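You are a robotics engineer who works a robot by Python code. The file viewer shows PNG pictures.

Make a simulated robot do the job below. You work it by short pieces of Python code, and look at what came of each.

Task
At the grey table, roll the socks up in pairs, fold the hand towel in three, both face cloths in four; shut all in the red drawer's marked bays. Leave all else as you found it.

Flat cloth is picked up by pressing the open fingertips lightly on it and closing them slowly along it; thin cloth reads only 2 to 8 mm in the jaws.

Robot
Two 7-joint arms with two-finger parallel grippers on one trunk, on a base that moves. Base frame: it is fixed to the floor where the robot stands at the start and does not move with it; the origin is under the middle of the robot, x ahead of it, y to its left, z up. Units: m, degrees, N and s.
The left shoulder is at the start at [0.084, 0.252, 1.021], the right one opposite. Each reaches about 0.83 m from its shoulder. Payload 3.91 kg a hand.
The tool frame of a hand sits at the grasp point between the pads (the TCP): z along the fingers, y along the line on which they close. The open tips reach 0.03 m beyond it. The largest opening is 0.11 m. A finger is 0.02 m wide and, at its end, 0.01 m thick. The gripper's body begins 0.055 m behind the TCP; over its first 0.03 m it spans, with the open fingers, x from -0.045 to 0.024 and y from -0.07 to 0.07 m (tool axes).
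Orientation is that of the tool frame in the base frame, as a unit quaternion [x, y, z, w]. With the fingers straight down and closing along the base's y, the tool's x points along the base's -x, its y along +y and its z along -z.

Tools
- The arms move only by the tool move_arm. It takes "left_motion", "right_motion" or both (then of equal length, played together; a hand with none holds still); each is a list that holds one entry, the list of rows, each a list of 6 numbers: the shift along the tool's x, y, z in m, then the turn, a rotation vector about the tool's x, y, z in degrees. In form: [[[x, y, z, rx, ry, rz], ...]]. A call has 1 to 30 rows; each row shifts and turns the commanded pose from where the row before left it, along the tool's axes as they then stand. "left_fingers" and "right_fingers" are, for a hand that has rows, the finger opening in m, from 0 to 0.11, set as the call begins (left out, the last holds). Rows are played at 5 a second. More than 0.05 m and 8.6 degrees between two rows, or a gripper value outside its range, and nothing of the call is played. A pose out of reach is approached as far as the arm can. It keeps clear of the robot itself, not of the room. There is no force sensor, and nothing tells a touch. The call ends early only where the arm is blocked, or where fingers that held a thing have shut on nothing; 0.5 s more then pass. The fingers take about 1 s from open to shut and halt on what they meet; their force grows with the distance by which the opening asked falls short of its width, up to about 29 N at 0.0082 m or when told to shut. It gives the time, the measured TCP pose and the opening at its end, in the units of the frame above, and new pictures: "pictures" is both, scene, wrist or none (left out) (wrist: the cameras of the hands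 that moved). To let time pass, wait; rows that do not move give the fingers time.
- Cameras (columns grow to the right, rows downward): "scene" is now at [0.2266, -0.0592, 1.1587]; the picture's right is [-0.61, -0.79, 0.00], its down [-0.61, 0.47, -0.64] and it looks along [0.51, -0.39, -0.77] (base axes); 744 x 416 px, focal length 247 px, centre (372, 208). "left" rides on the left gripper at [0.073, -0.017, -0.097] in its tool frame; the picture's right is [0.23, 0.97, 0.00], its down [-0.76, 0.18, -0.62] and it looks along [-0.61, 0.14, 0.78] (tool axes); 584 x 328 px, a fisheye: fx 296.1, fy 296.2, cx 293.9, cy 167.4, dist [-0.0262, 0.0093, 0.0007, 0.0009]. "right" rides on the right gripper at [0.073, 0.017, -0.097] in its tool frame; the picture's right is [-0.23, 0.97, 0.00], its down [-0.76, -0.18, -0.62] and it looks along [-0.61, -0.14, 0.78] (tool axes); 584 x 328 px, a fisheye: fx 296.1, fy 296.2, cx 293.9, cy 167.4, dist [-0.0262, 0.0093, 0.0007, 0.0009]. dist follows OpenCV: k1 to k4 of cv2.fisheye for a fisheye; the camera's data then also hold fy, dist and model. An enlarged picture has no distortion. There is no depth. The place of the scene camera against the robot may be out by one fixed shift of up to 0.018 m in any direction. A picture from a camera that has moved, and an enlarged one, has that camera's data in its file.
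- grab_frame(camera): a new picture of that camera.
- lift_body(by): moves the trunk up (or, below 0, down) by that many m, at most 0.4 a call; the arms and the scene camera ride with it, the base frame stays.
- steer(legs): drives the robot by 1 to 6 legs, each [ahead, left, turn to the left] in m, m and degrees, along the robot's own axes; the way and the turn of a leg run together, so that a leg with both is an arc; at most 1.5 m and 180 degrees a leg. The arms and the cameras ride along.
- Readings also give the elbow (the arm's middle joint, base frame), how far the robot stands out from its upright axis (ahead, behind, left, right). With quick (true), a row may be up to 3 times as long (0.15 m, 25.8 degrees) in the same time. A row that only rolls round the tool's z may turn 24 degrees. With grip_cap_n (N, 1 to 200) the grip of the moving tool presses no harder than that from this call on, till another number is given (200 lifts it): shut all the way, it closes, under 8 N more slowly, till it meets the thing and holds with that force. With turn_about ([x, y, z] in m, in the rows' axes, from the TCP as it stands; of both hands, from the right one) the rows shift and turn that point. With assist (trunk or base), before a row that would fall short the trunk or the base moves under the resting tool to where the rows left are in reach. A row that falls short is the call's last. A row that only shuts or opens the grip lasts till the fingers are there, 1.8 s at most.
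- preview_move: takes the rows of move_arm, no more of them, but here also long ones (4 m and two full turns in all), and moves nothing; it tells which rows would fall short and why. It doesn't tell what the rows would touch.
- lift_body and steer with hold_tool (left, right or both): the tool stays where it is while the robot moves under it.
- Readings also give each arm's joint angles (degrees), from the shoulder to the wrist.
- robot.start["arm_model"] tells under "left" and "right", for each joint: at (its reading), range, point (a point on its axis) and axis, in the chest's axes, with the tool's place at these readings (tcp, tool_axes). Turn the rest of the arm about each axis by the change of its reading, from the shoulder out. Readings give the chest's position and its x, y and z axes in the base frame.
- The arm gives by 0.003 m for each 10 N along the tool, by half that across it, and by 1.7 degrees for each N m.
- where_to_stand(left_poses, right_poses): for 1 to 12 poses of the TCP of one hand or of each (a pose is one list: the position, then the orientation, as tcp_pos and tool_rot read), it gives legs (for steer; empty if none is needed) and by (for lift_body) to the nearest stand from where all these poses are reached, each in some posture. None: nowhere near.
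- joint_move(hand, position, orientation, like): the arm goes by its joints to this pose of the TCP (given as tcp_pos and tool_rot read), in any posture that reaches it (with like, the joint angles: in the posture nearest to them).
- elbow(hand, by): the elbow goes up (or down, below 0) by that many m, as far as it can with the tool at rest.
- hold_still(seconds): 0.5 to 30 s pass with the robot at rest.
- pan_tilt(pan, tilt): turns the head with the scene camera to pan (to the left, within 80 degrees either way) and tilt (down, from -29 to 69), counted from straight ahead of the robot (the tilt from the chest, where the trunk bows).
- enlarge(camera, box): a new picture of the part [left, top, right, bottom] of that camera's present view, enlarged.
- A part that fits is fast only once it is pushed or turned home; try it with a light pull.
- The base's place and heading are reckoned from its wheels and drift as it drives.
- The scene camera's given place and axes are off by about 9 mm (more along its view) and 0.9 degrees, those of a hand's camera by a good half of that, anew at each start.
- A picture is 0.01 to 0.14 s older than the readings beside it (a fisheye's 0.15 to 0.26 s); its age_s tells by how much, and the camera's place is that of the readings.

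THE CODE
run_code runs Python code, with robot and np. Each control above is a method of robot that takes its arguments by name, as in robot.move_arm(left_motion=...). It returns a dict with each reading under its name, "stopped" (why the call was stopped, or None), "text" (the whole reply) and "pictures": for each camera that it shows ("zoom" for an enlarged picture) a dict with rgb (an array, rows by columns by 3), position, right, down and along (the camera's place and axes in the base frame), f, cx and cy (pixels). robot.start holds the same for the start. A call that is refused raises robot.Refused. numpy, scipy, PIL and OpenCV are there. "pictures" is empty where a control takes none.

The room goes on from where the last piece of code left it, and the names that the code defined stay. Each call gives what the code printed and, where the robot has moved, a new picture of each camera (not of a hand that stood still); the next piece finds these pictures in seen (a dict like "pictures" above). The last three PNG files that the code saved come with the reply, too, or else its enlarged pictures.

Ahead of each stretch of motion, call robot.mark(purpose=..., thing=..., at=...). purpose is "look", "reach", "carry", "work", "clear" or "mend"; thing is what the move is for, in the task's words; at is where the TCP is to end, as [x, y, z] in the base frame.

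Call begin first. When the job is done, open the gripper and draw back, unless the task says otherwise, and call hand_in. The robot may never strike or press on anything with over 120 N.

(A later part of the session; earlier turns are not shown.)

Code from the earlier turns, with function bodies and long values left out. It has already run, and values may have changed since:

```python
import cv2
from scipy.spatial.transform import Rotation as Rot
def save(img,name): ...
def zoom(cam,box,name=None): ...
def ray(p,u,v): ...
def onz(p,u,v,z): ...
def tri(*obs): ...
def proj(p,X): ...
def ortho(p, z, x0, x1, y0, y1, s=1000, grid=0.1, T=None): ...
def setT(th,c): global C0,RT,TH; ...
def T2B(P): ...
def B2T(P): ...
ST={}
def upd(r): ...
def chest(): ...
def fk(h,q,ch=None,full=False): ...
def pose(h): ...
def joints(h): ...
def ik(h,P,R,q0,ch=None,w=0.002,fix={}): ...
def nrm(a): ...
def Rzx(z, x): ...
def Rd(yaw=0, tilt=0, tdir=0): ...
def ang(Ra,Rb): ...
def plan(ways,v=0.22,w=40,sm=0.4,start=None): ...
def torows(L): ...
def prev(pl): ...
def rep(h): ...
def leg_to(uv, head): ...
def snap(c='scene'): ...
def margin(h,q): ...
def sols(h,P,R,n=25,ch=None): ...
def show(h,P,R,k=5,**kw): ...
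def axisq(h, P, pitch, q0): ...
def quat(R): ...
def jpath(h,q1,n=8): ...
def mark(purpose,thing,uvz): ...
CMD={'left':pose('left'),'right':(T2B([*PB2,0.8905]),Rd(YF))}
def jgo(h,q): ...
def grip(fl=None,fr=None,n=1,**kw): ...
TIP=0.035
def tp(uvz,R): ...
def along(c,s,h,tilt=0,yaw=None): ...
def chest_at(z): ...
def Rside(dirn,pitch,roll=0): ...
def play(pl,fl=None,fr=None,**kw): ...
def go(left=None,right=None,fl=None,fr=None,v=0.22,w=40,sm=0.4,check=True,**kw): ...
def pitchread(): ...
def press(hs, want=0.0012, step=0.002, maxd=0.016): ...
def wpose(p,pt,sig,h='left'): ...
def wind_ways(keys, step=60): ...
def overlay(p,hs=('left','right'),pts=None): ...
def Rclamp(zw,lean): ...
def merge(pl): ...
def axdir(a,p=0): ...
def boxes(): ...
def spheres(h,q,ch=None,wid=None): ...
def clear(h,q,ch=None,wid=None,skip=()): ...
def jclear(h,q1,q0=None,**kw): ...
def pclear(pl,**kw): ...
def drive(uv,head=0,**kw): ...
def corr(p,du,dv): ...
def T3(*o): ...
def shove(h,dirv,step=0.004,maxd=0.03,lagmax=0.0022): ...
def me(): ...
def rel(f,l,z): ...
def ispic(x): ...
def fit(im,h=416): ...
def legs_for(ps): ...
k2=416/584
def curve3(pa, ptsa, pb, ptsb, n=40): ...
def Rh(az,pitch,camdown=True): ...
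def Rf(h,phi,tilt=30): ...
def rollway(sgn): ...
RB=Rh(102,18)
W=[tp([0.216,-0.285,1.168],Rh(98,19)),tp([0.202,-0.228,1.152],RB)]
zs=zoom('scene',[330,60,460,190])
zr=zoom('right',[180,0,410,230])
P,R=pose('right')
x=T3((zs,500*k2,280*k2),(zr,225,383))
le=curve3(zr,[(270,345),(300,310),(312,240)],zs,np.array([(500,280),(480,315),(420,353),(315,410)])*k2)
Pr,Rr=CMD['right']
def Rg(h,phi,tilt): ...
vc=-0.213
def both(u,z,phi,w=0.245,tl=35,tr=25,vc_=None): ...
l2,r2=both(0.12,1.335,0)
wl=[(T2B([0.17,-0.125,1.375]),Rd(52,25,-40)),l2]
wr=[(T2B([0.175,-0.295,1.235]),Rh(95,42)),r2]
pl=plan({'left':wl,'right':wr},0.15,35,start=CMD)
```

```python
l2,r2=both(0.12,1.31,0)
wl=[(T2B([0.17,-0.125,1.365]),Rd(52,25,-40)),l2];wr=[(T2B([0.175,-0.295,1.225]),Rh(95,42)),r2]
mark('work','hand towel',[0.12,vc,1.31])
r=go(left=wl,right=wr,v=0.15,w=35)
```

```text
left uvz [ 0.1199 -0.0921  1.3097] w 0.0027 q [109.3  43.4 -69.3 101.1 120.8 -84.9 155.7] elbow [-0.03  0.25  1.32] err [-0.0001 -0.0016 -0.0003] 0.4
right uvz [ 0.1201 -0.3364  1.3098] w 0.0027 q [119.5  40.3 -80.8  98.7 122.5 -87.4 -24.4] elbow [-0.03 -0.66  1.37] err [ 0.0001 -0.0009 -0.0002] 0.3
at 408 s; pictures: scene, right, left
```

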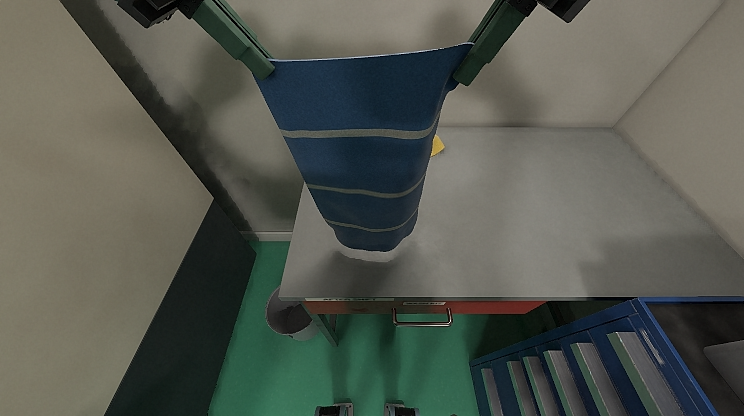

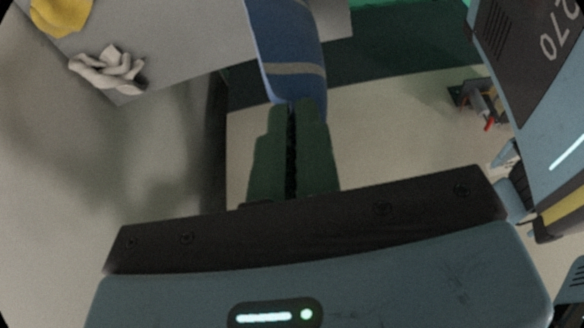

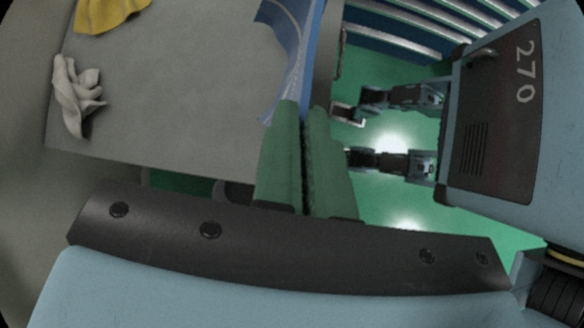

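```python
z1=zoom('scene',[200,10,330,110]);z2=zoom('scene',[420,10,550,110]);z3=zoom('scene',[260,130,480,290]);zl=zoom('left',[200,0,380,150])
save(np.vstack([np.hstack([z1['rgb'],z2['rgb']]),np.hstack([z3['rgb'],cv2.resize(zl['rgb'],(416,416)),np.zeros((416,328,3),np.uint8)])]),'a.png')
def onu(p,a,b,u):
    o,d=ray(p,a,b);oT=B2T(o);dT=RT.T@d;return oT+dT*(u-oT[0])/dT[0]
ps=snap('scene')
for q in[(268,60),(473,42),(360,60),(360,133),(365,192),(370,229),(372,251)]:print(q,onu(ps,*q,0.12).round(3))
```

```text
(268, 60) [ 0.12  -0.099  1.294]
(473, 42) [ 0.12  -0.323  1.312]
(360, 60) [ 0.12  -0.202  1.294]
(360, 133) [ 0.12  -0.198  1.198]
(365, 192) [ 0.12  -0.203  1.072]
(370, 229) [ 0.12  -0.211  0.949]
(372, 251) [ 0.12  -0.215  0.846]
at 412 s; pictures: a.png
```

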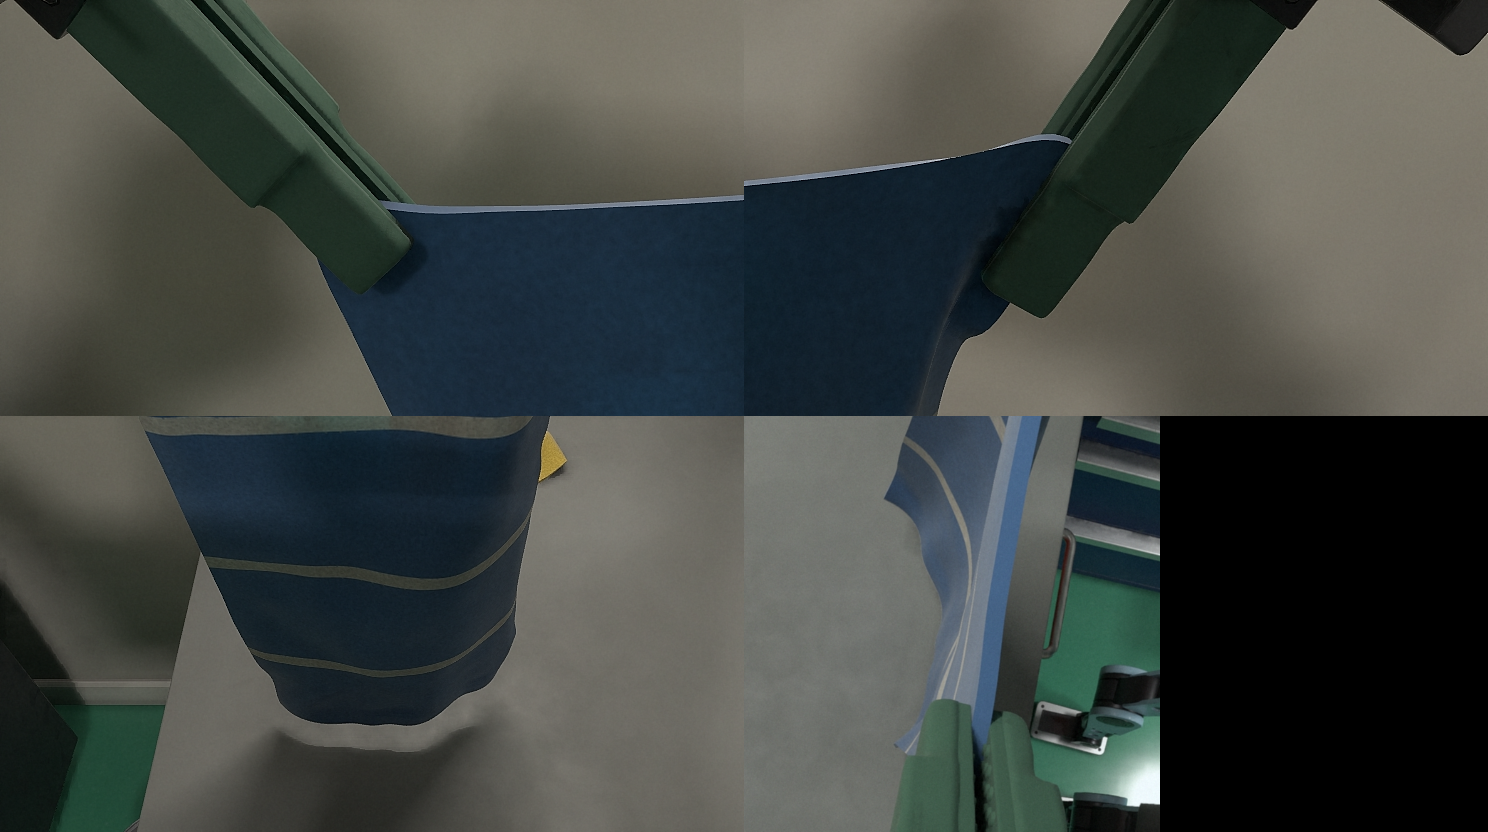

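```python
# corner in tool axes
cL=np.array([0,0,0.008]);cR=np.array([0.002,0,0.0])
def both(u,z,phi,w=0.247,tl=40,tr=10,vc_=None):
    c=vc if vc_ is None else vc_;Rl=Rg('left',phi,tl);Rr=Rg('right',phi,tr)
    return (T2B([u,c+w/2,z])-Rl@cL,Rl),(T2B([u,c-w/2,z])-Rr@cR,Rr)
for h,c in(('left',cL),('right',cR)):print(B2T(pose(h)[0]+pose(h)[1]@c))
seq=[(-0.055,1.31,0),(-0.055,1.22,0),(0.12,1.04,-12),(0.36,0.915,-10),(0.27,0.97,0),(0.13,0.905,35)]
S=[both(*s) for s in seq]
pl=plan({'left':[s[0] for s in S],'right':[s[1] for s in S]},0.15,35,start=CMD);print(prev(pl)['text'][:400],pclear(pl,wid=0.005,skip=('tip',)))
for h,i in(('left',0),('right',1)):
    q=joints(h)
    for s,x in zip(seq,S):q,e,a=ik(h,*x[i],q,w=0.005);print(h,s,q.round(),round(e,3))
```

```text
[ 0.1198 -0.0966  1.3031]
[ 0.1201 -0.3382  1.309 ]
left hand would fall short: row 27, 28 (row 27: the arm is stretched; short by 0.027 m and 0.0 degrees; another posture of the arm reaches the last pose; with assist the robot looks for a place from which the rows are in reach)
right hand would fall short: row 26, 27, 28 (row 26: the arm is stretched; short by 0.004 m and 0.0 degrees; another posture of the arm reaches the last pose; with assist t {'left': ((0.054, 'rail', 'top'), array([ 58.,  54., -84., 114.,  44., -25., 150.])), 'right': ((0.063, 'rail', 'top'), array([  81.,   39., -109.,  119.,   24.,  -63.,    9.]))}
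left (-0.055, 1.31, 0) [123.  62. -72. 134. 135. -69. 171.] 0.0
left (-0.055, 1.22, 0) [114.  66. -79. 143. 123. -61. 168.] 0.005
left (0.12, 1.04, -12) [ 89.  50. -91. 105. 118. -59. 138.] 0.0
left (0.36, 0.915, -10) [ 81.   5. -86.  11. 125. -77.  91.] 0.039
left (0.27, 0.97, 0) [ 82.  32. -88.  66. 118. -60. 111.] 0.0
left (0.13, 0.905, 35) [ 44.  52. -67. 114.  50. -32. 137.] 0.0
right (-0.055, 1.31, 0) [134.  42. -79. 126. 133. -90.   1.] 0.0
right (-0.055, 1.22, 0) [126.  44. -85. 137. 121. -81.   5.] 0.0
right (0.12, 1.04, -12) [ 101.   35. -101.  101.  107.  -76.  -26.] 0.0
right (0.36, 0.915, -10) [ 85.  -3. -98.  11. 107. -79. -77.] 0.041
right (0.27, 0.97, 0) [  93.   21. -101.   66.   99.  -70.  -47.] 0.0
right (0.13, 0.905, 35) [ 69.  41. -96. 119.  24. -67.  -0.] 0.0
at 412 s; pictures: scene
```

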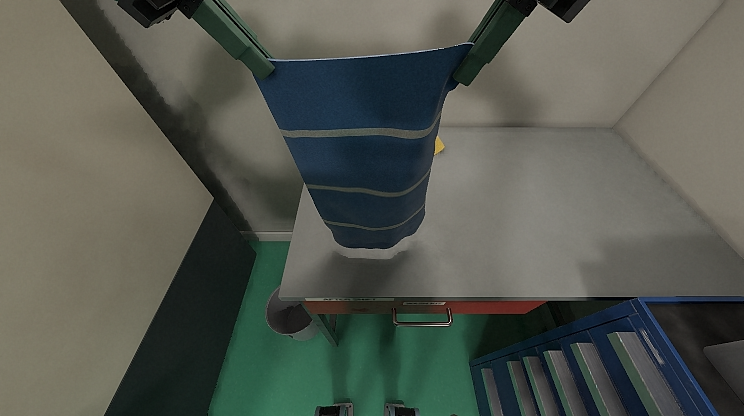

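```python
vc=-0.195
seq=[(0.385,1.315,30),(0.365,1.275,30),(0.2,1.13,30),(0.0,0.975,25)]
S=[both(*s) for s in seq]
wl=[s[0] for s in S];wr=[s[1] for s in S]
pl=plan({'left':wl,'right':wr},0.15,35,0.6,start=CMD);print(prev(pl)['text'][:400],pclear(pl,wid=0.005,skip=('tip',)))
mark('work','hand towel',[0.0,vc,0.975])
r=go(left=wl[:1],right=wr[:1],v=0.16,w=35,sm=1.1)
```

```text
every row is in reach {'left': ((0.081, 'elbow', 'wallL'), array([ 59.,  70., -85., 143.,  44., -37., 162.])), 'right': ((0.151, 'elbow', 'tub'), array([  92.,   35., -114.,  143.,   39.,  -78.,   25.]))}
left uvz [ 0.3813 -0.068   1.3205] w 0.0027 q [107.6  19.9 -67.4  41.2 105.1 -75.3 101.6] elbow [0.03 0.12 1.33] err [-0.0006 -0.0016  0.0002] 0.3
right uvz [ 0.3844 -0.3179  1.3151] w 0.0027 q [118.2   7.7 -89.9  38.6  93.9 -77.3 -60.4] elbow [ 0.03 -0.48  1.38] err [-0.0004 -0.0014 -0.0002] 0.1
at 415 s; pictures: scene, right, left
```

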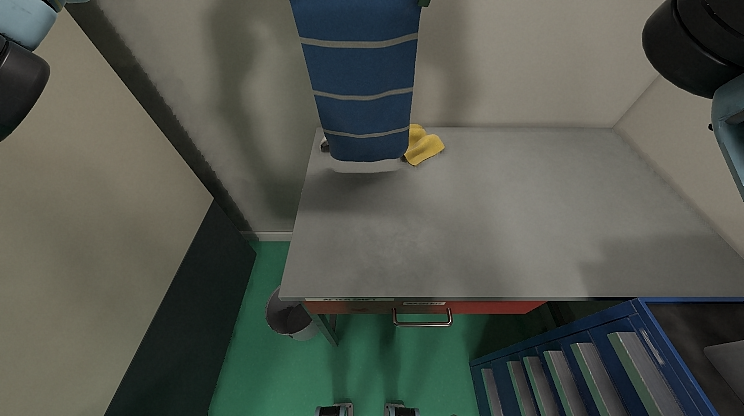

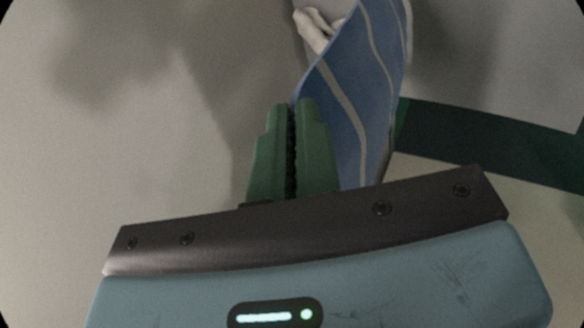

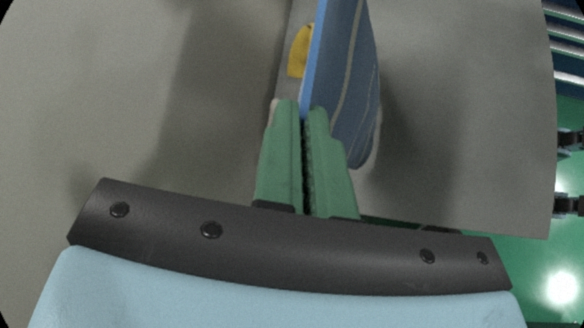

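```python
ps=snap('scene');print(onu(ps,368,161,0.39))
wl=[s[0] for s in S];wr=[s[1] for s in S]
r=go(left=wl[1:],right=wr[1:],v=[0.12,0.15,0.15],w=35,sm=0.5)
ps=snap('scene');zs=zoom('scene',[250,130,490,300]);
save(np.hstack([fit(zs['rgb'],600),ortho(zs,0.861,-0.05,0.55,-0.45,0.05,s=1000,grid=0.05,T=T2B)]),'a.png')
```

```text
[ 0.39   -0.2031  0.9093]
left uvz [-0.0031 -0.0672  0.9811] w 0.0027 q [ 59.   70.  -85.  142.7  43.8 -37.2 162.7] elbow [-0.17  0.34  1.17] err [-0.0005 -0.0009  0.0005] 0.2
right uvz [ 0.0001 -0.3171  0.9752] w 0.0027 q [  93.6   34.8 -115.1  143.2   38.1  -77.9   26.2] elbow [ 0.01 -0.64  1.23] err [ 0.0003 -0.0006 -0.0001] 0.2
at 422 s; pictures: scene, right, left, a.png
```

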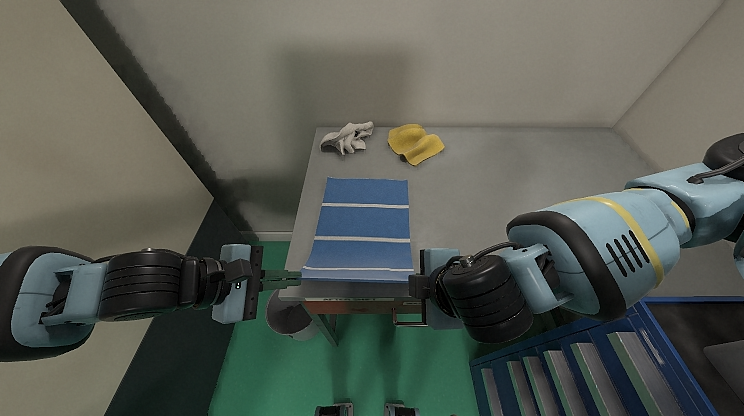

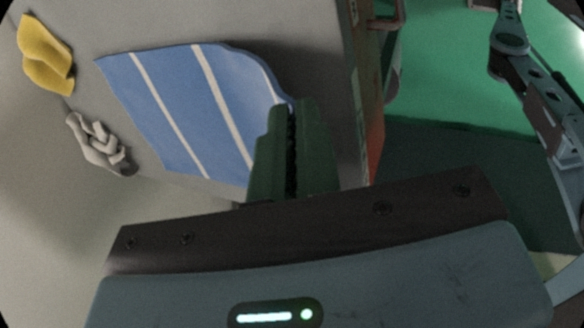

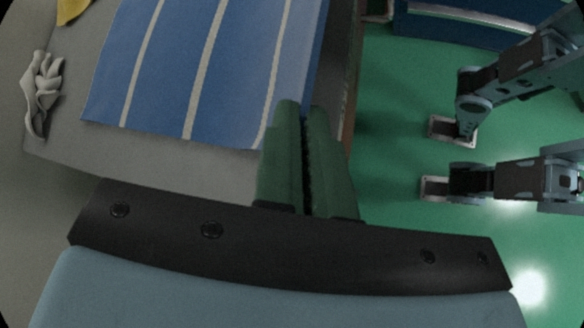

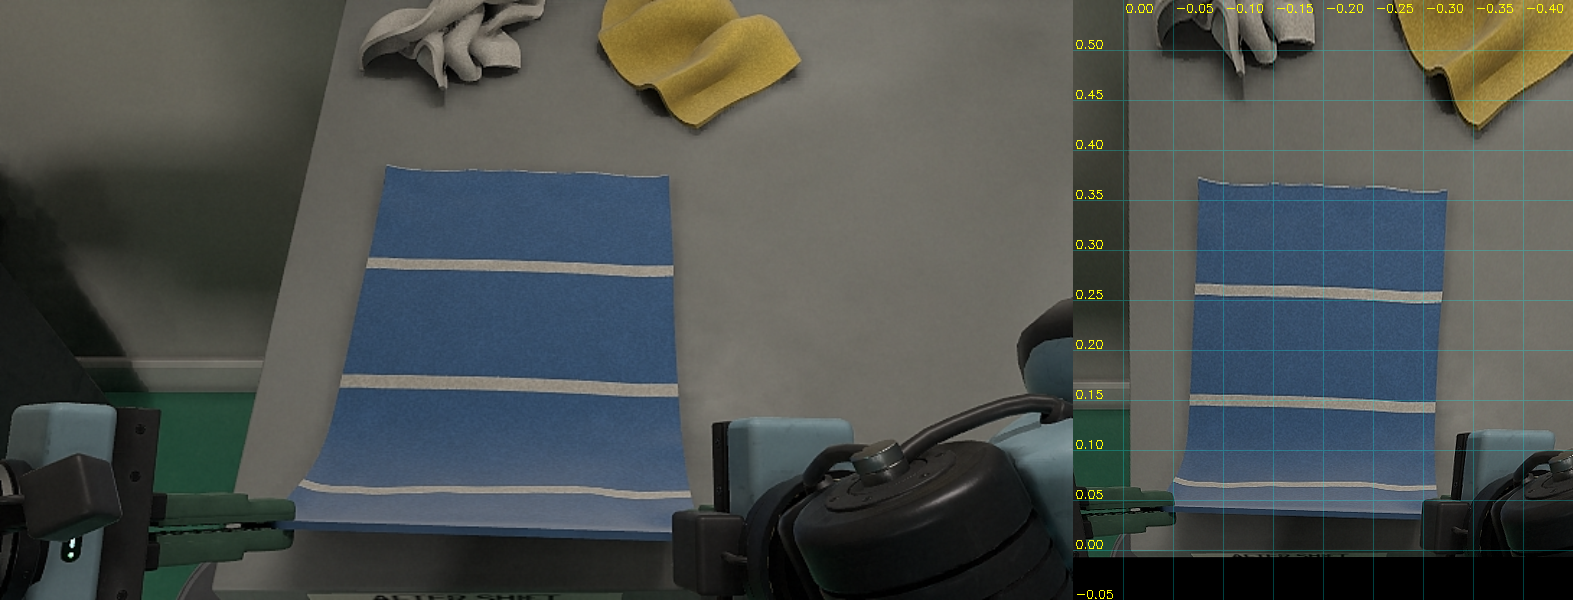

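```python
zl=zoom('left',[20,40,200,200]);zr=zoom('right',[50,10,250,200])
ol=ortho(zl,0.861,0.1,0.45,-0.4,0.0,s=1600,grid=0.05,T=T2B);orr=ortho(zr,0.861,0.1,0.45,-0.4,0.0,s=1600,grid=0.05,T=T2B)
save(np.hstack([ol,orr]),'a.png');print({k:v for k,v in ST.items() if k not in('pictures','text') and not k.startswith(('left','right'))})
```

```text
{'stopped': None, 'time_s': 421.5, 'trunk travel left (down, up)': [-0.512, 0.002], 'robot x, y, heading': [0.2491, -0.2122, -16.9], 'stands out': [0.37, 0.28, 0.62, 0.49], 'chest position': [0.2336, -0.2101, 1.2614], 'chest axes': [[0.9489, -0.2886, -0.1275], [0.291, 0.9567, 0.0], [0.122, -0.0371, 0.9918]], 'head pan, tilt': [0.0, 52.1], 'cut short': 'leg 1'}
at 422 s; pictures: a.png
```

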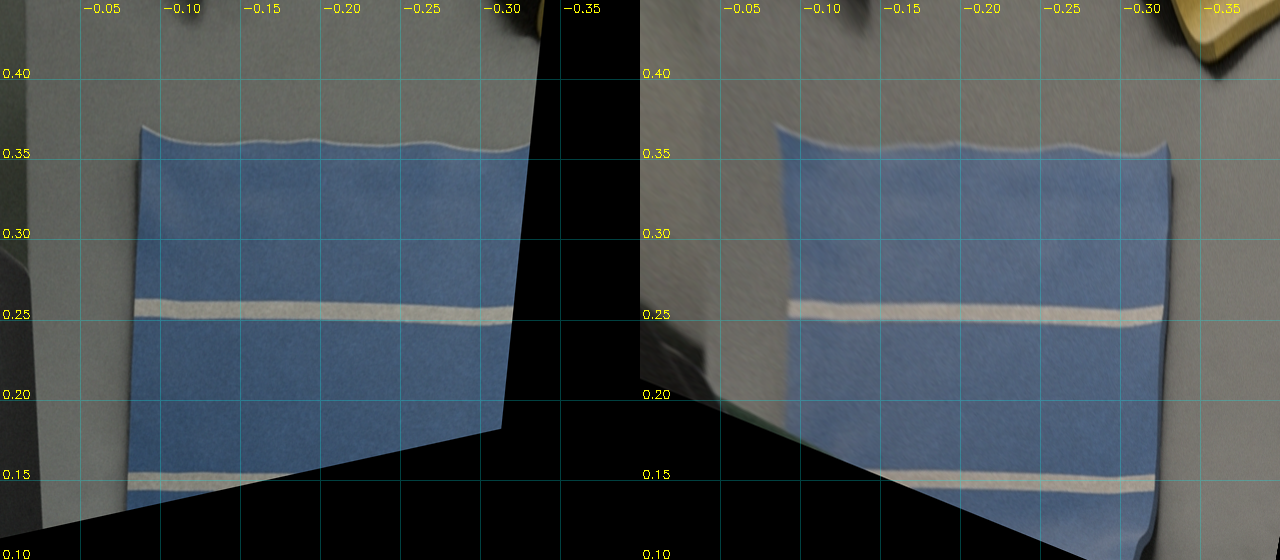

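```python
mark('work','hand towel',[0.195,-0.2,0.90])
drive((-0.232,-0.215),0)
vc=-0.202
def both2(ul,ur,zl_,zr_,phi,**k): return both(ul,zl_,phi,**k)[0],both(ur,zr_,phi,**k)[1]
S=[both(0.10,0.975,0),both2(0.165,0.157,0.938,0.941,-22),both2(0.200,0.189,0.897,0.904,-33)]
wl=[s[0] for s in S];wr=[s[1] for s in S]
pl=plan({'left':wl,'right':wr},0.1,30,0.4,start=CMD);print(prev(pl)['text'][:400],pclear(pl,wid=0.005,skip=('tip',)))
r=go(left=wl[:2],right=wr[:2],v=0.1,w=30)
zs=zoom('scene',[250,130,490,300]);zl=zoom('left',[20,0,400,230]);zr=zoom('right',[50,0,400,230])
save(np.hstack([ortho(z,0.861,0.0,0.42,-0.38,-0.02,s=1500,grid=0.05,T=T2B) for z in(zs,zl,zr)]),'a.png')
```

```text
steer None [-0.2308 -0.2185] 0.1
left uvz [ 0.0524 -0.0689  0.9815] w 0.0027 q [ 59.   70.  -85.  142.6  44.  -37.  162.3] elbow [-0.11  0.34  1.17]
right uvz [ 0.0547 -0.3185  0.976 ] w 0.0027 q [  93.6   34.8 -115.   143.3   38.2  -78.    26.3] elbow [ 0.06 -0.64  1.23]
every row is in reach {'left': ((0.049, 'rail', 'top'), array([ 68.,  34., -81.,  69., 121., -78., 125.])), 'right': ((0.065, 'rail', 'top'), array([  83.,   20., -102.,   68.,  115.,  -85.,  -44.]))}
left uvz [ 0.1683 -0.0737  0.9435] w 0.0027 q [ 71.1  45.8 -83.8  93.1 116.3 -64.7 130.8] elbow [0.   0.25 1.15] err [ 0.001  -0.0004 -0.0002] 0.4
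right uvz [ 0.1581 -0.3233  0.9412] w 0.0027 q [  90.9   29.2 -105.8   91.9  108.6  -72.8  -31.3] elbow [ 0.08 -0.61  1.22] err [ 0.001   0.0002 -0.0001] 0.3
at 426 s; pictures: scene, right, left, a.png
```

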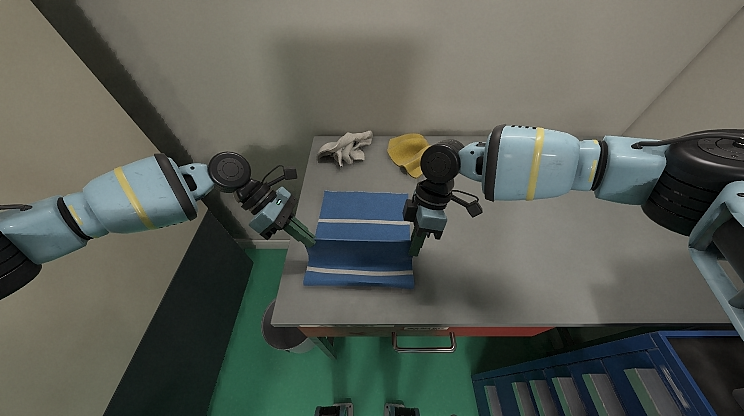

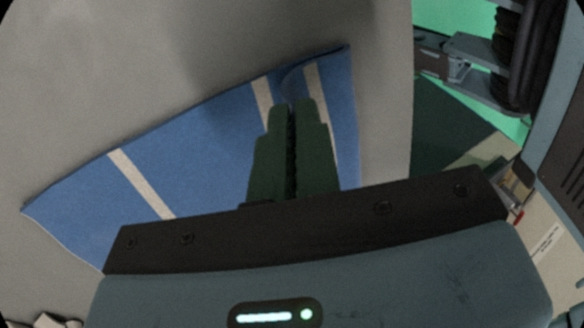

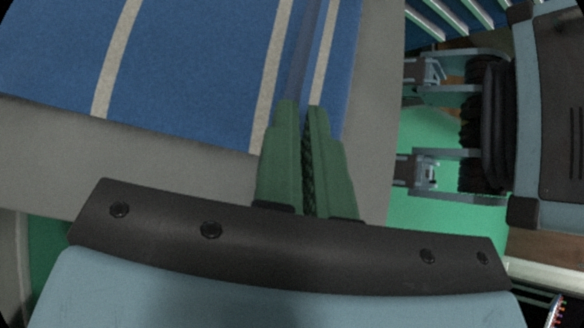

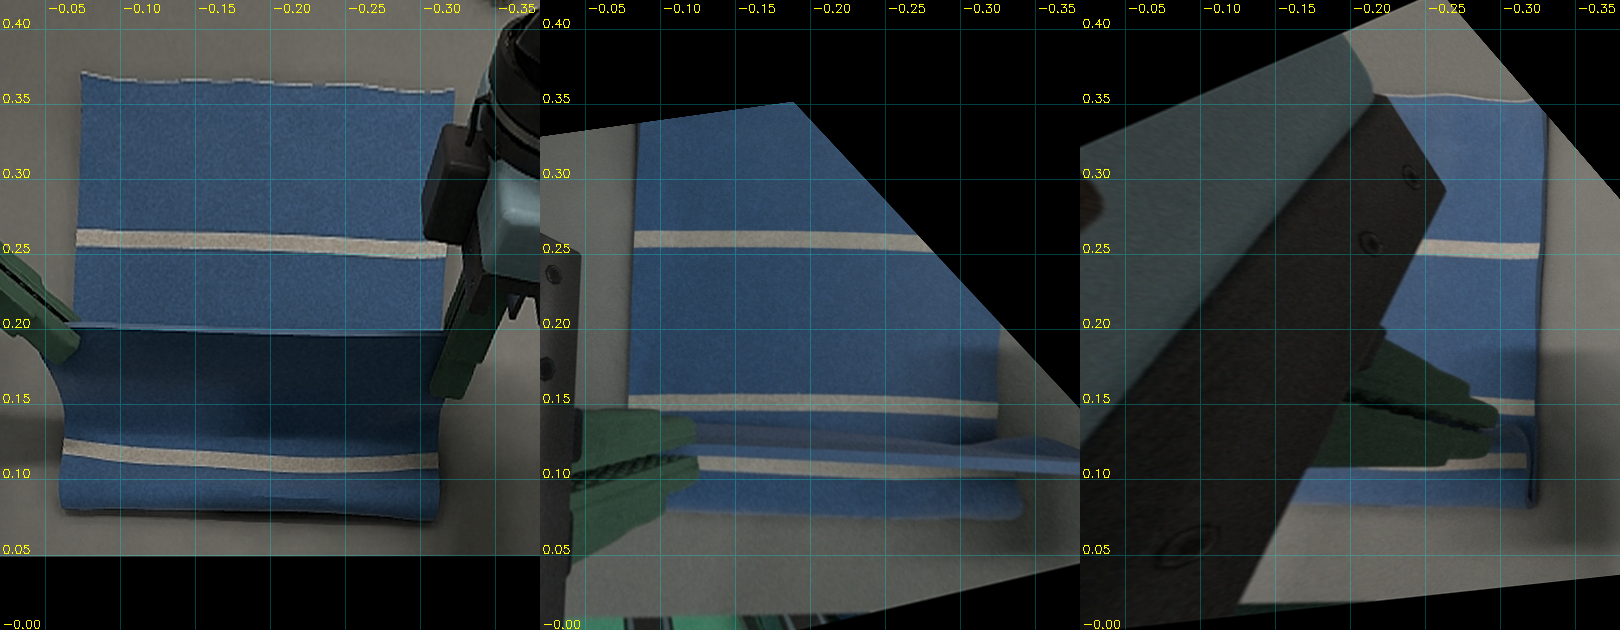

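```python
S3_=both2(0.198,0.189,0.897,0.904,-33)
r=go(left=[S3_[0]],right=[S3_[1]],v=0.08,w=30)
zs=zoom('scene',[280,170,460,300]);a1=zs['rgb']
mark('clear','hand towel',[0.25,-0.2,0.95])
grip(fl=0.018,fr=0.018)
Pl,Rl=CMD['left'];Pr,Rr=CMD['right']
r=go(left=[(Pl+RT@[0.012,0.02,0.003],Rl),(Pl+RT@[0.04,0.035,0.04],Rg('left',-20,35))],right=[(Pr+RT@[0.012,-0.02,0.003],Rr),(Pr+RT@[0.04,-0.035,0.04],Rg('right',-20,10))],v=0.08,w=30,sm=0.3)
zs=zoom('scene',[280,170,460,300]);save(np.vstack([a1,zs['rgb']]),'a.png')
save(ortho(zs,0.863,0.0,0.42,-0.38,-0.02,s=1500,grid=0.05,T=T2B),'b.png')
```

```text
left uvz [ 0.2017 -0.0738  0.9017] w 0.0027 q [ 69.1  34.6 -83.8  70.  123.  -76.2 124.5] elbow [0.03 0.2  1.12] err [ 0.0003 -0.0004 -0.0004] 0.3
right uvz [ 0.1892 -0.3233  0.9033] w 0.0027 q [  84.    20.1 -104.    67.8  116.7  -83.5  -44.6] elbow [ 0.09 -0.56  1.18] err [ 0.      0.0002 -0.001 ] 0.2
left uvz [ 0.2026 -0.0737  0.9021] w 0.0178 q [ 69.   34.6 -83.5  69.6 123.3 -76.4 123.9] elbow [0.03 0.2  1.12] t 428.0
right uvz [ 0.1902 -0.3242  0.9037] w 0.0177 q [  84.    20.1 -104.    67.7  116.6  -83.6  -44.7] elbow [ 0.09 -0.56  1.18] t 428.0
left uvz [ 0.2418 -0.0378  0.9415] w 0.0178 q [ 74.8  38.4 -82.7  72.9 115.9 -75.6 121.7] elbow [0.03 0.22 1.16] err [ 0.0005  0.0005 -0.0006] 0.2
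right uvz [ 0.2301 -0.3585  0.9431] w 0.0177 q [  90.5   26.9 -104.1   75.3  110.5  -78.1  -44.5] elbow [ 0.08 -0.59  1.22] err [ 0.0009  0.     -0.0012] 0.1
at 430 s; pictures: scene, right, left, a.png, b.png
```

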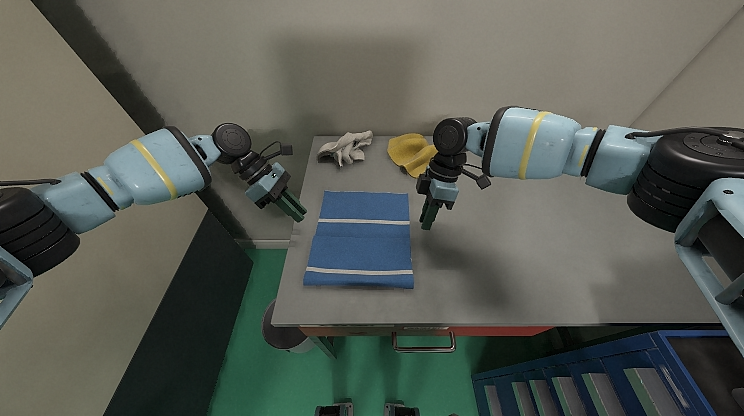

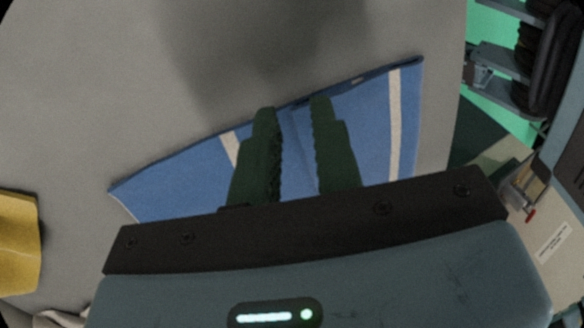

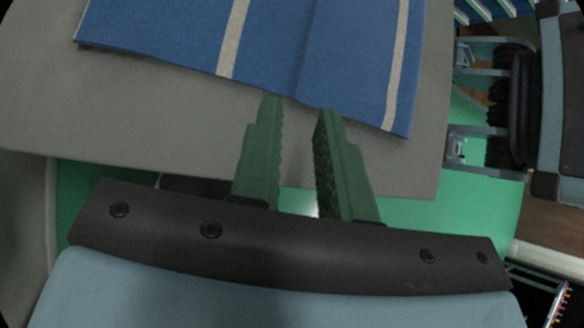

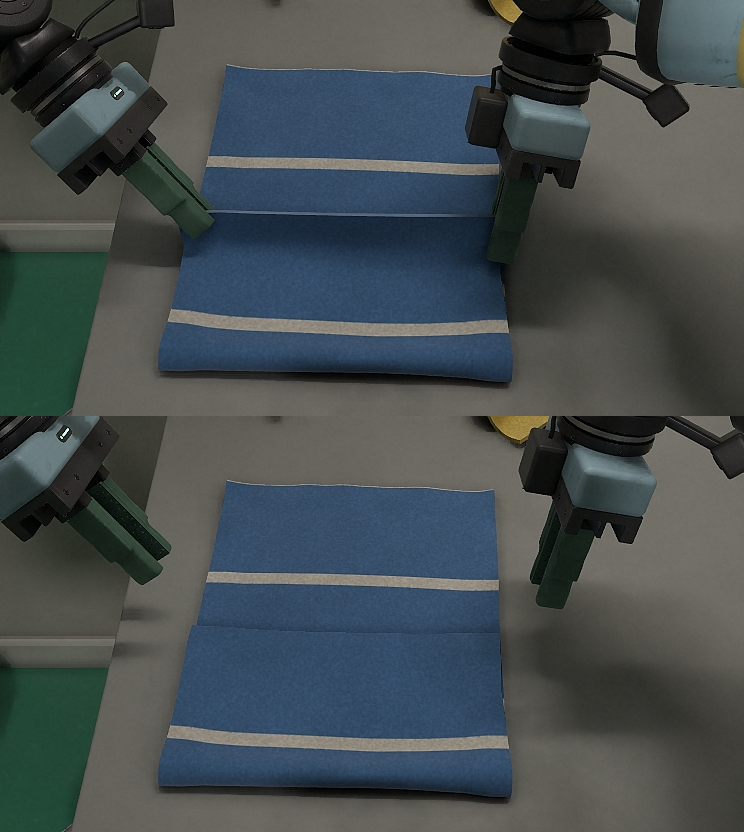

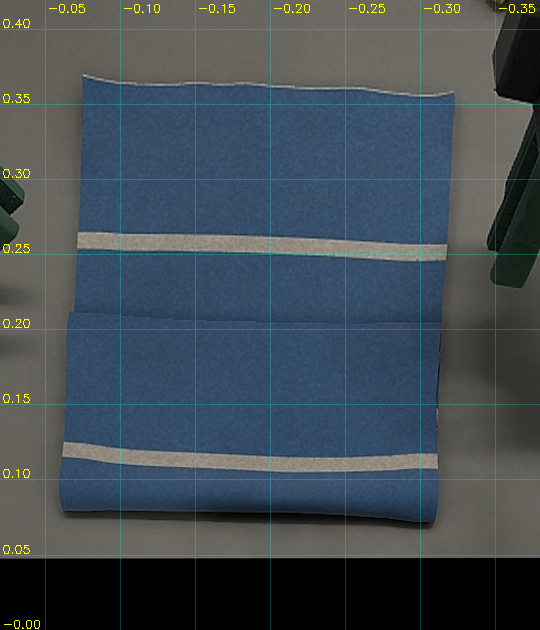

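```python
RLv=Rd(-90,0);RRv=Rd(90,0)
gl=np.array([0.353,-0.100]);gr=np.array([0.344,-0.315])
wl=[(T2B([0.28,-0.04,0.96]),Rd(30,15,-90)),(T2B([0.32,-0.07,0.955]),Rd(-30,5,-90)),(T2B([*gl,0.925]),RLv)]
wr=[(T2B([0.27,-0.355,0.955]),Rg('right',-12,7)),(T2B([0.31,-0.335,0.95]),Rg('right',-5,3)),(T2B([*gr,0.925]),RRv)]
pl=plan({'left':wl,'right':wr},0.15,41,0.4,start=CMD);print(len(pl['left']),prev(pl)['text'][:400],pclear(pl,wid=0.036,skip=('tip',)))
mark('reach','hand towel',[0.35,-0.2,0.892])
r=go(left=wl,right=wr,fl=0.036,fr=0.036,v=0.15,w=41)
def handview(h,z,box=[150,0,440,200],du=0.07,dv=0.07,s=4000,c=None,tips=True):
    zz=zoom(h,box);P,R=pose(h);c=B2T(P+TIP*R[:,2]) if c is None else c
    im=ortho(zz,z,c[0]-du,c[0]+du,c[1]-dv,c[1]+dv,s=s,grid=0.02,T=T2B);w=ST[h+'_width']/2
    if tips:
        for sg in(-1,1):
            q=B2T(np.array([P+R@[x,sg*y,TIP] for x,y in((-.01,w),(.01,w),(.01,w+.01),(-.01,w+.01))]))
            cv2.polylines(im,[np.stack([(c[1]+dv-q[:,1])*s,(c[0]+du-q[:,0])*s],1).astype(np.int32)],True,(255,0,0),1)
    return im,zz
a,zl=handview('left',0.861);b,zr=handview('right',0.861)
save(np.hstack([a,b]),'a.png');save(np.hstack([zl['rgb'],zr['rgb']]),'b.png')
```

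```text
27 every row is in reach {'left': ((0.11, 'rail', 'top'), array([ 85.,   9., -95.,  46.,  86., -77., -52.])), 'right': ((0.122, 'rail', 'top'), array([  90.,    8., -108.,   49.,   97.,  -71.,  -49.]))}
left uvz [ 0.3537 -0.0996  0.925 ] w 0.0357 q [ 85.1   9.4 -94.3  46.2  85.6 -77.2 -52.4] elbow [0.1  0.06 1.19] err [0.0007 0.0004 0.    ] 0.1
right uvz [ 0.3447 -0.3153  0.9245] w 0.0357 q [  90.3    7.8 -107.5   48.9   97.1  -71.4  -48.8] elbow [ 0.1  -0.49  1.21] err [ 0.0007 -0.0003 -0.0005] 0.2
at 436 s; pictures: scene, right, left, a.png, b.png
```

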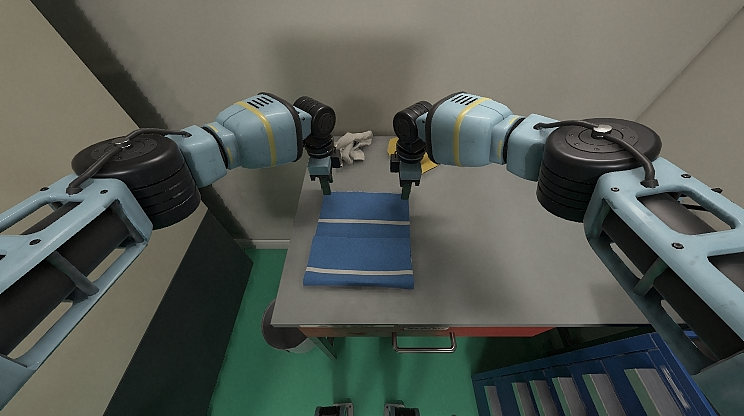

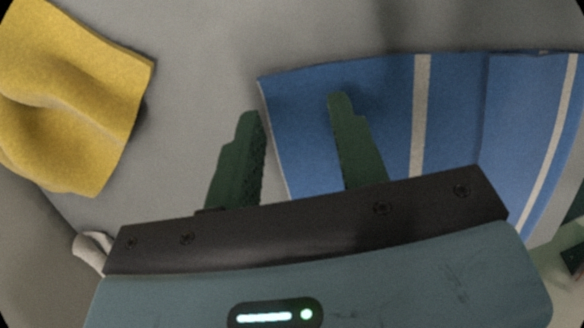

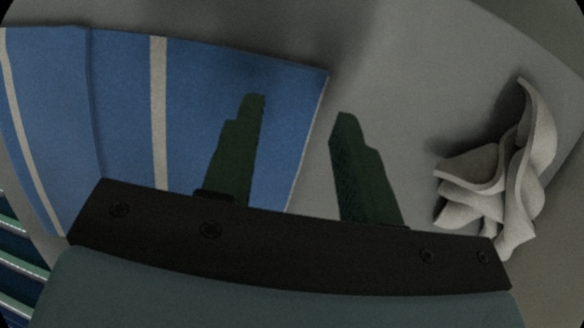

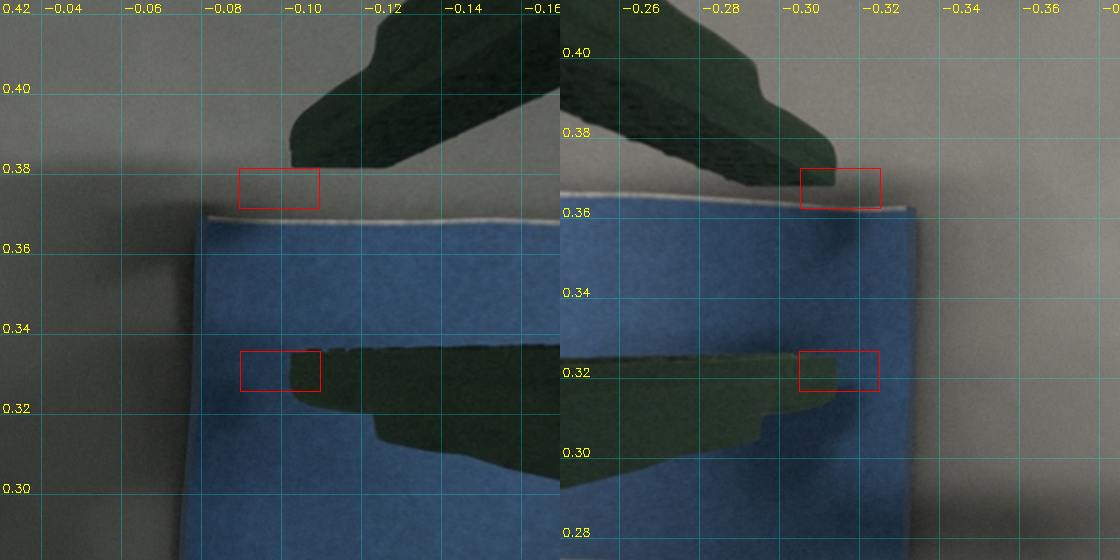

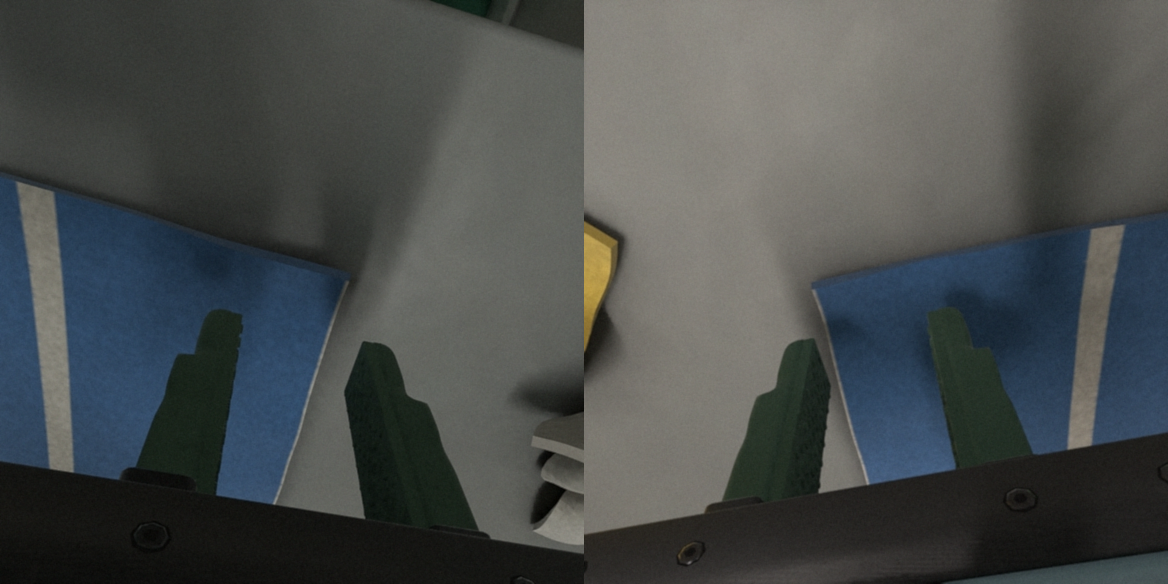

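```python
gl=np.array([0.355,-0.094]);gr=np.array([0.350,-0.319])
r=go(left=[(T2B([*gl,0.905]),RLv),(T2B([*gl,0.8935]),RLv)],right=[(T2B([*gr,0.905]),RRv),(T2B([*gr,0.8935]),RRv)],v=[0.08,0.04],sm=0.2)
press(['left','right'],want=0.001,step=0.0015,maxd=0.006)
zl=zoom('left',[200,40,400,200]);zr=zoom('right',[200,40,400,200]);save(np.hstack([zl['rgb'],zr['rgb']]),'b.png')
```

```text
left uvz [ 0.3558 -0.0936  0.8936] w 0.0357 q [ 82.    7.4 -94.   40.5  84.6 -74.6 -55.7] elbow [0.1  0.05 1.17] err [0.0008 0.0004 0.0001] 0.2
right uvz [ 0.3512 -0.3193  0.8929] w 0.0357 q [  86.1    4.8 -106.8   40.6   96.3  -69.9  -53.5] elbow [ 0.1  -0.47  1.18] err [ 0.0012 -0.0003 -0.0006] 0.3
{'left': (np.float64(0.8935), np.float64(0.0001)), 'right': (np.float64(0.8935), np.float64(-0.0006))} pitch 7.366
{'left': (np.float64(0.892), np.float64(0.0001)), 'right': (np.float64(0.892), np.float64(0.0004))} pitch 7.377
{'left': (np.float64(0.8905), np.float64(0.0007)), 'right': (np.float64(0.8905), np.float64(0.0014))} pitch 7.348
{'left': (np.float64(0.8899), np.float64(0.0005)), 'right': (np.float64(0.8905), np.float64(0.0015))} pitch 7.348
{'left': (np.float64(0.8884), np.float64(0.0015)), 'right': (np.float64(0.8905), np.float64(0.0015))} pitch 7.342
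at 439 s; pictures: scene, right, left, b.png
```

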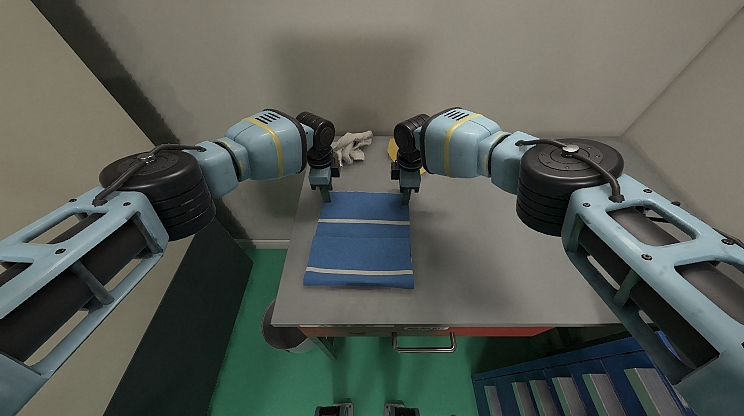

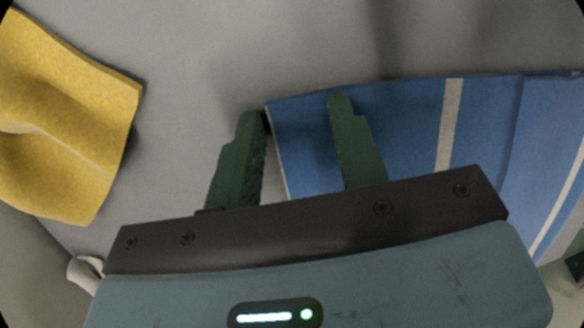

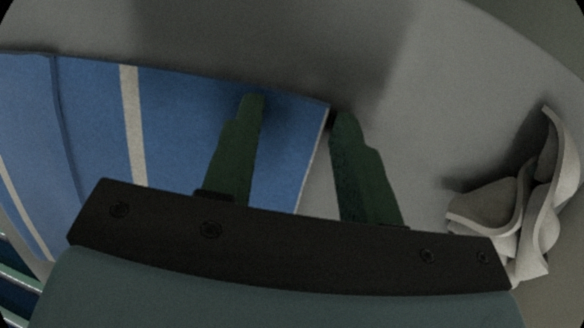

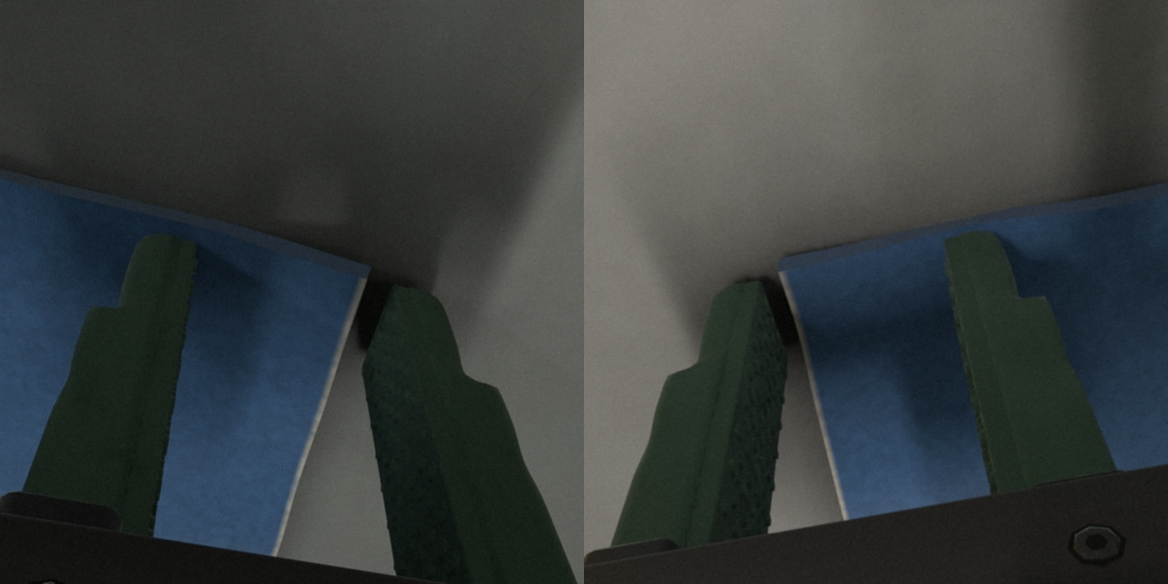

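```python
def sweep(hs,d,n=3,f=0.0,cap=7.9,extra=1):
    # close while the hand shifts by d (table frame vector per hand)
    k={}
    for h in hs:
        P,R=CMD[h];dd=RT@np.array(d[h] if isinstance(d,dict) else d,float);row=[float(x) for x in R.T@dd/n]+[0,0,0]
        k[h+'_motion']=[[row]*n+[[0]*6]*extra];k[h+'_fingers']=f;CMD[h]=(P+dd,R)
    r=upd(robot.move_arm(**k,grip_cap_n=cap))
    if r['stopped']:print('STOPPED',r['stopped'])
    for h in hs:print(rep(h),ST['time_s'])
    return r
sweep(['left','right'],[-0.012,0,0],n=2)
zl=zoom('left',[200,40,400,200]);zr=zoom('right',[200,40,400,200]);save(np.hstack([zl['rgb'],zr['rgb']]),'b.png')
```

```text
left uvz [ 0.3429 -0.0942  0.8898] w 0.0099 q [ 81.5  10.2 -94.2  46.6  83.6 -74.4 -52.3] elbow [0.09 0.06 1.17] 440.9
right uvz [ 0.3387 -0.3194  0.892 ] w 0.0052 q [  87.6    7.1 -109.7   47.    97.3  -68.4  -49.7] elbow [ 0.1  -0.48  1.19] 440.9
at 441 s; pictures: scene, right, left, b.png
```

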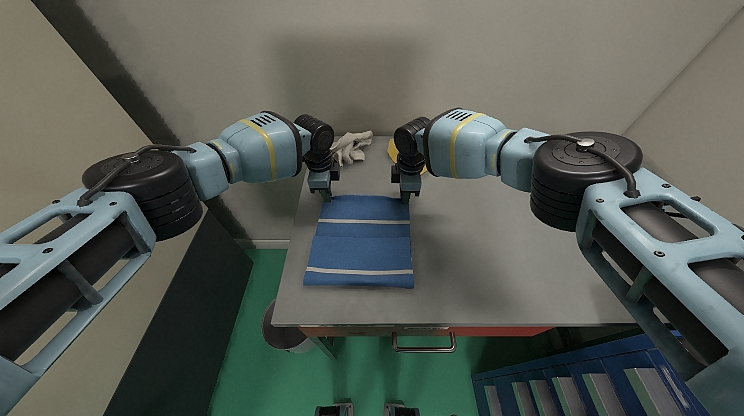

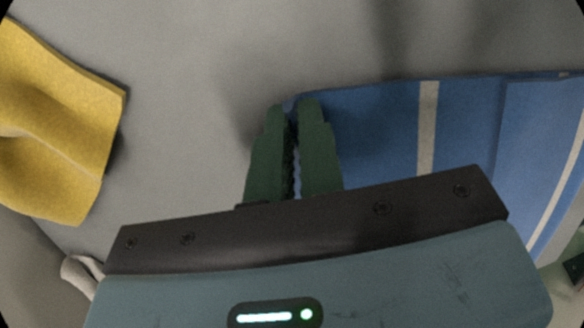

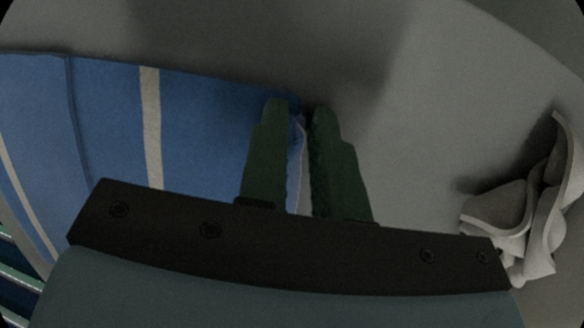

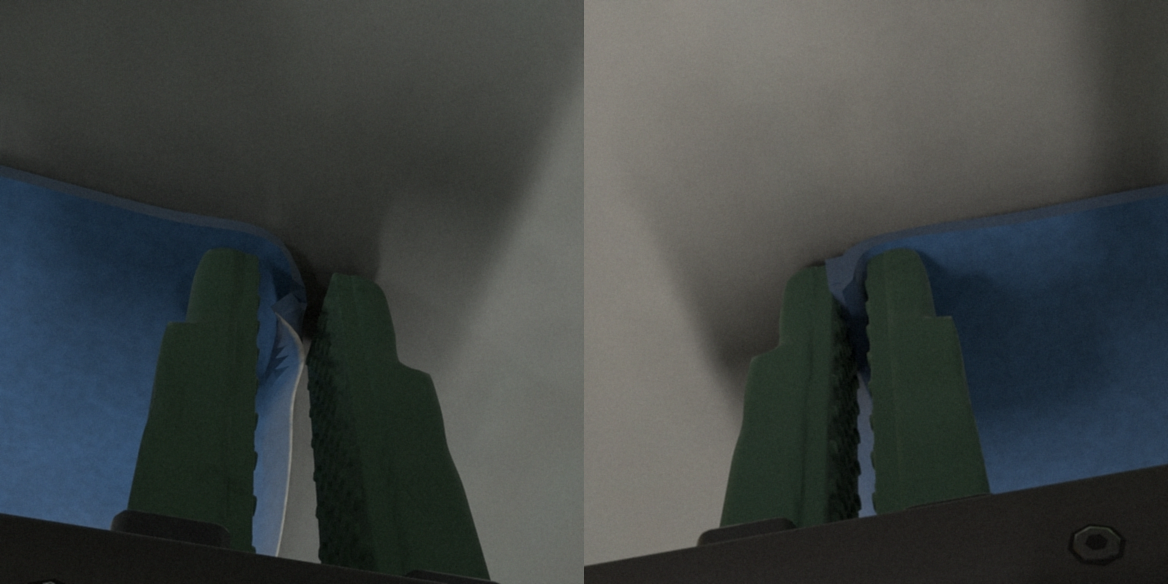

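```python
grip(fl=0,fr=0,grip_cap_n=200)
mark('work','hand towel',[0.09,-0.2,0.90])
def Rv(h,phi,tilt=0):
    s=1 if h=='left' else -1
    return RT@Rot.from_euler('y',-phi,degrees=True).as_matrix()@RT.T@Rd(-90*s,tilt,-90*s)
def tips2(ul,ur,vl,vr,z,phi,tilt=0): return tp([ul,vl,z],Rv('left',phi,tilt)),tp([ur,vr,z],Rv('right',phi,tilt))
S=[tips2(0.335,0.331,-0.094,-0.319,0.885,0),tips2(0.30,0.295,-0.093,-0.318,0.935,3)]
r=go(left=[s[0] for s in S],right=[s[1] for s in S],v=0.08,sm=0.3)
zl=zoom('left',[200,20,400,180]);zr=zoom('right',[200,20,400,180]);save(np.hstack([zl['rgb'],zr['rgb']]),'b.png')
zs=zoom('scene',[280,150,460,300]);save(zs['rgb'],'a.png')
```

```text
left uvz [ 0.3433 -0.0945  0.8898] w 0.0045 q [ 81.5  10.  -94.1  46.2  83.7 -74.4 -52.6] elbow [0.09 0.06 1.17] t 441.3
right uvz [ 0.3383 -0.3193  0.892 ] w 0.0044 q [  87.6    7.2 -109.7   47.2   97.3  -68.3  -49.6] elbow [ 0.1  -0.48  1.19] t 441.3
left uvz [ 0.2987 -0.0927  0.9705] w 0.0039 q [ 89.2  22.6 -94.7  76.2  82.3 -79.3 -35.4] elbow [0.09 0.13 1.21] err [0.0005 0.0003 0.0005] 0.4
right uvz [ 0.2946 -0.3187  0.9694] w 0.0044 q [  98.7   18.  -110.6   75.8   94.1  -69.4  -32.5] elbow [ 0.1  -0.54  1.26] err [ 0.0014 -0.0007 -0.0006] 0.4
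at 443 s; pictures: scene, right, left, b.png, a.png
```

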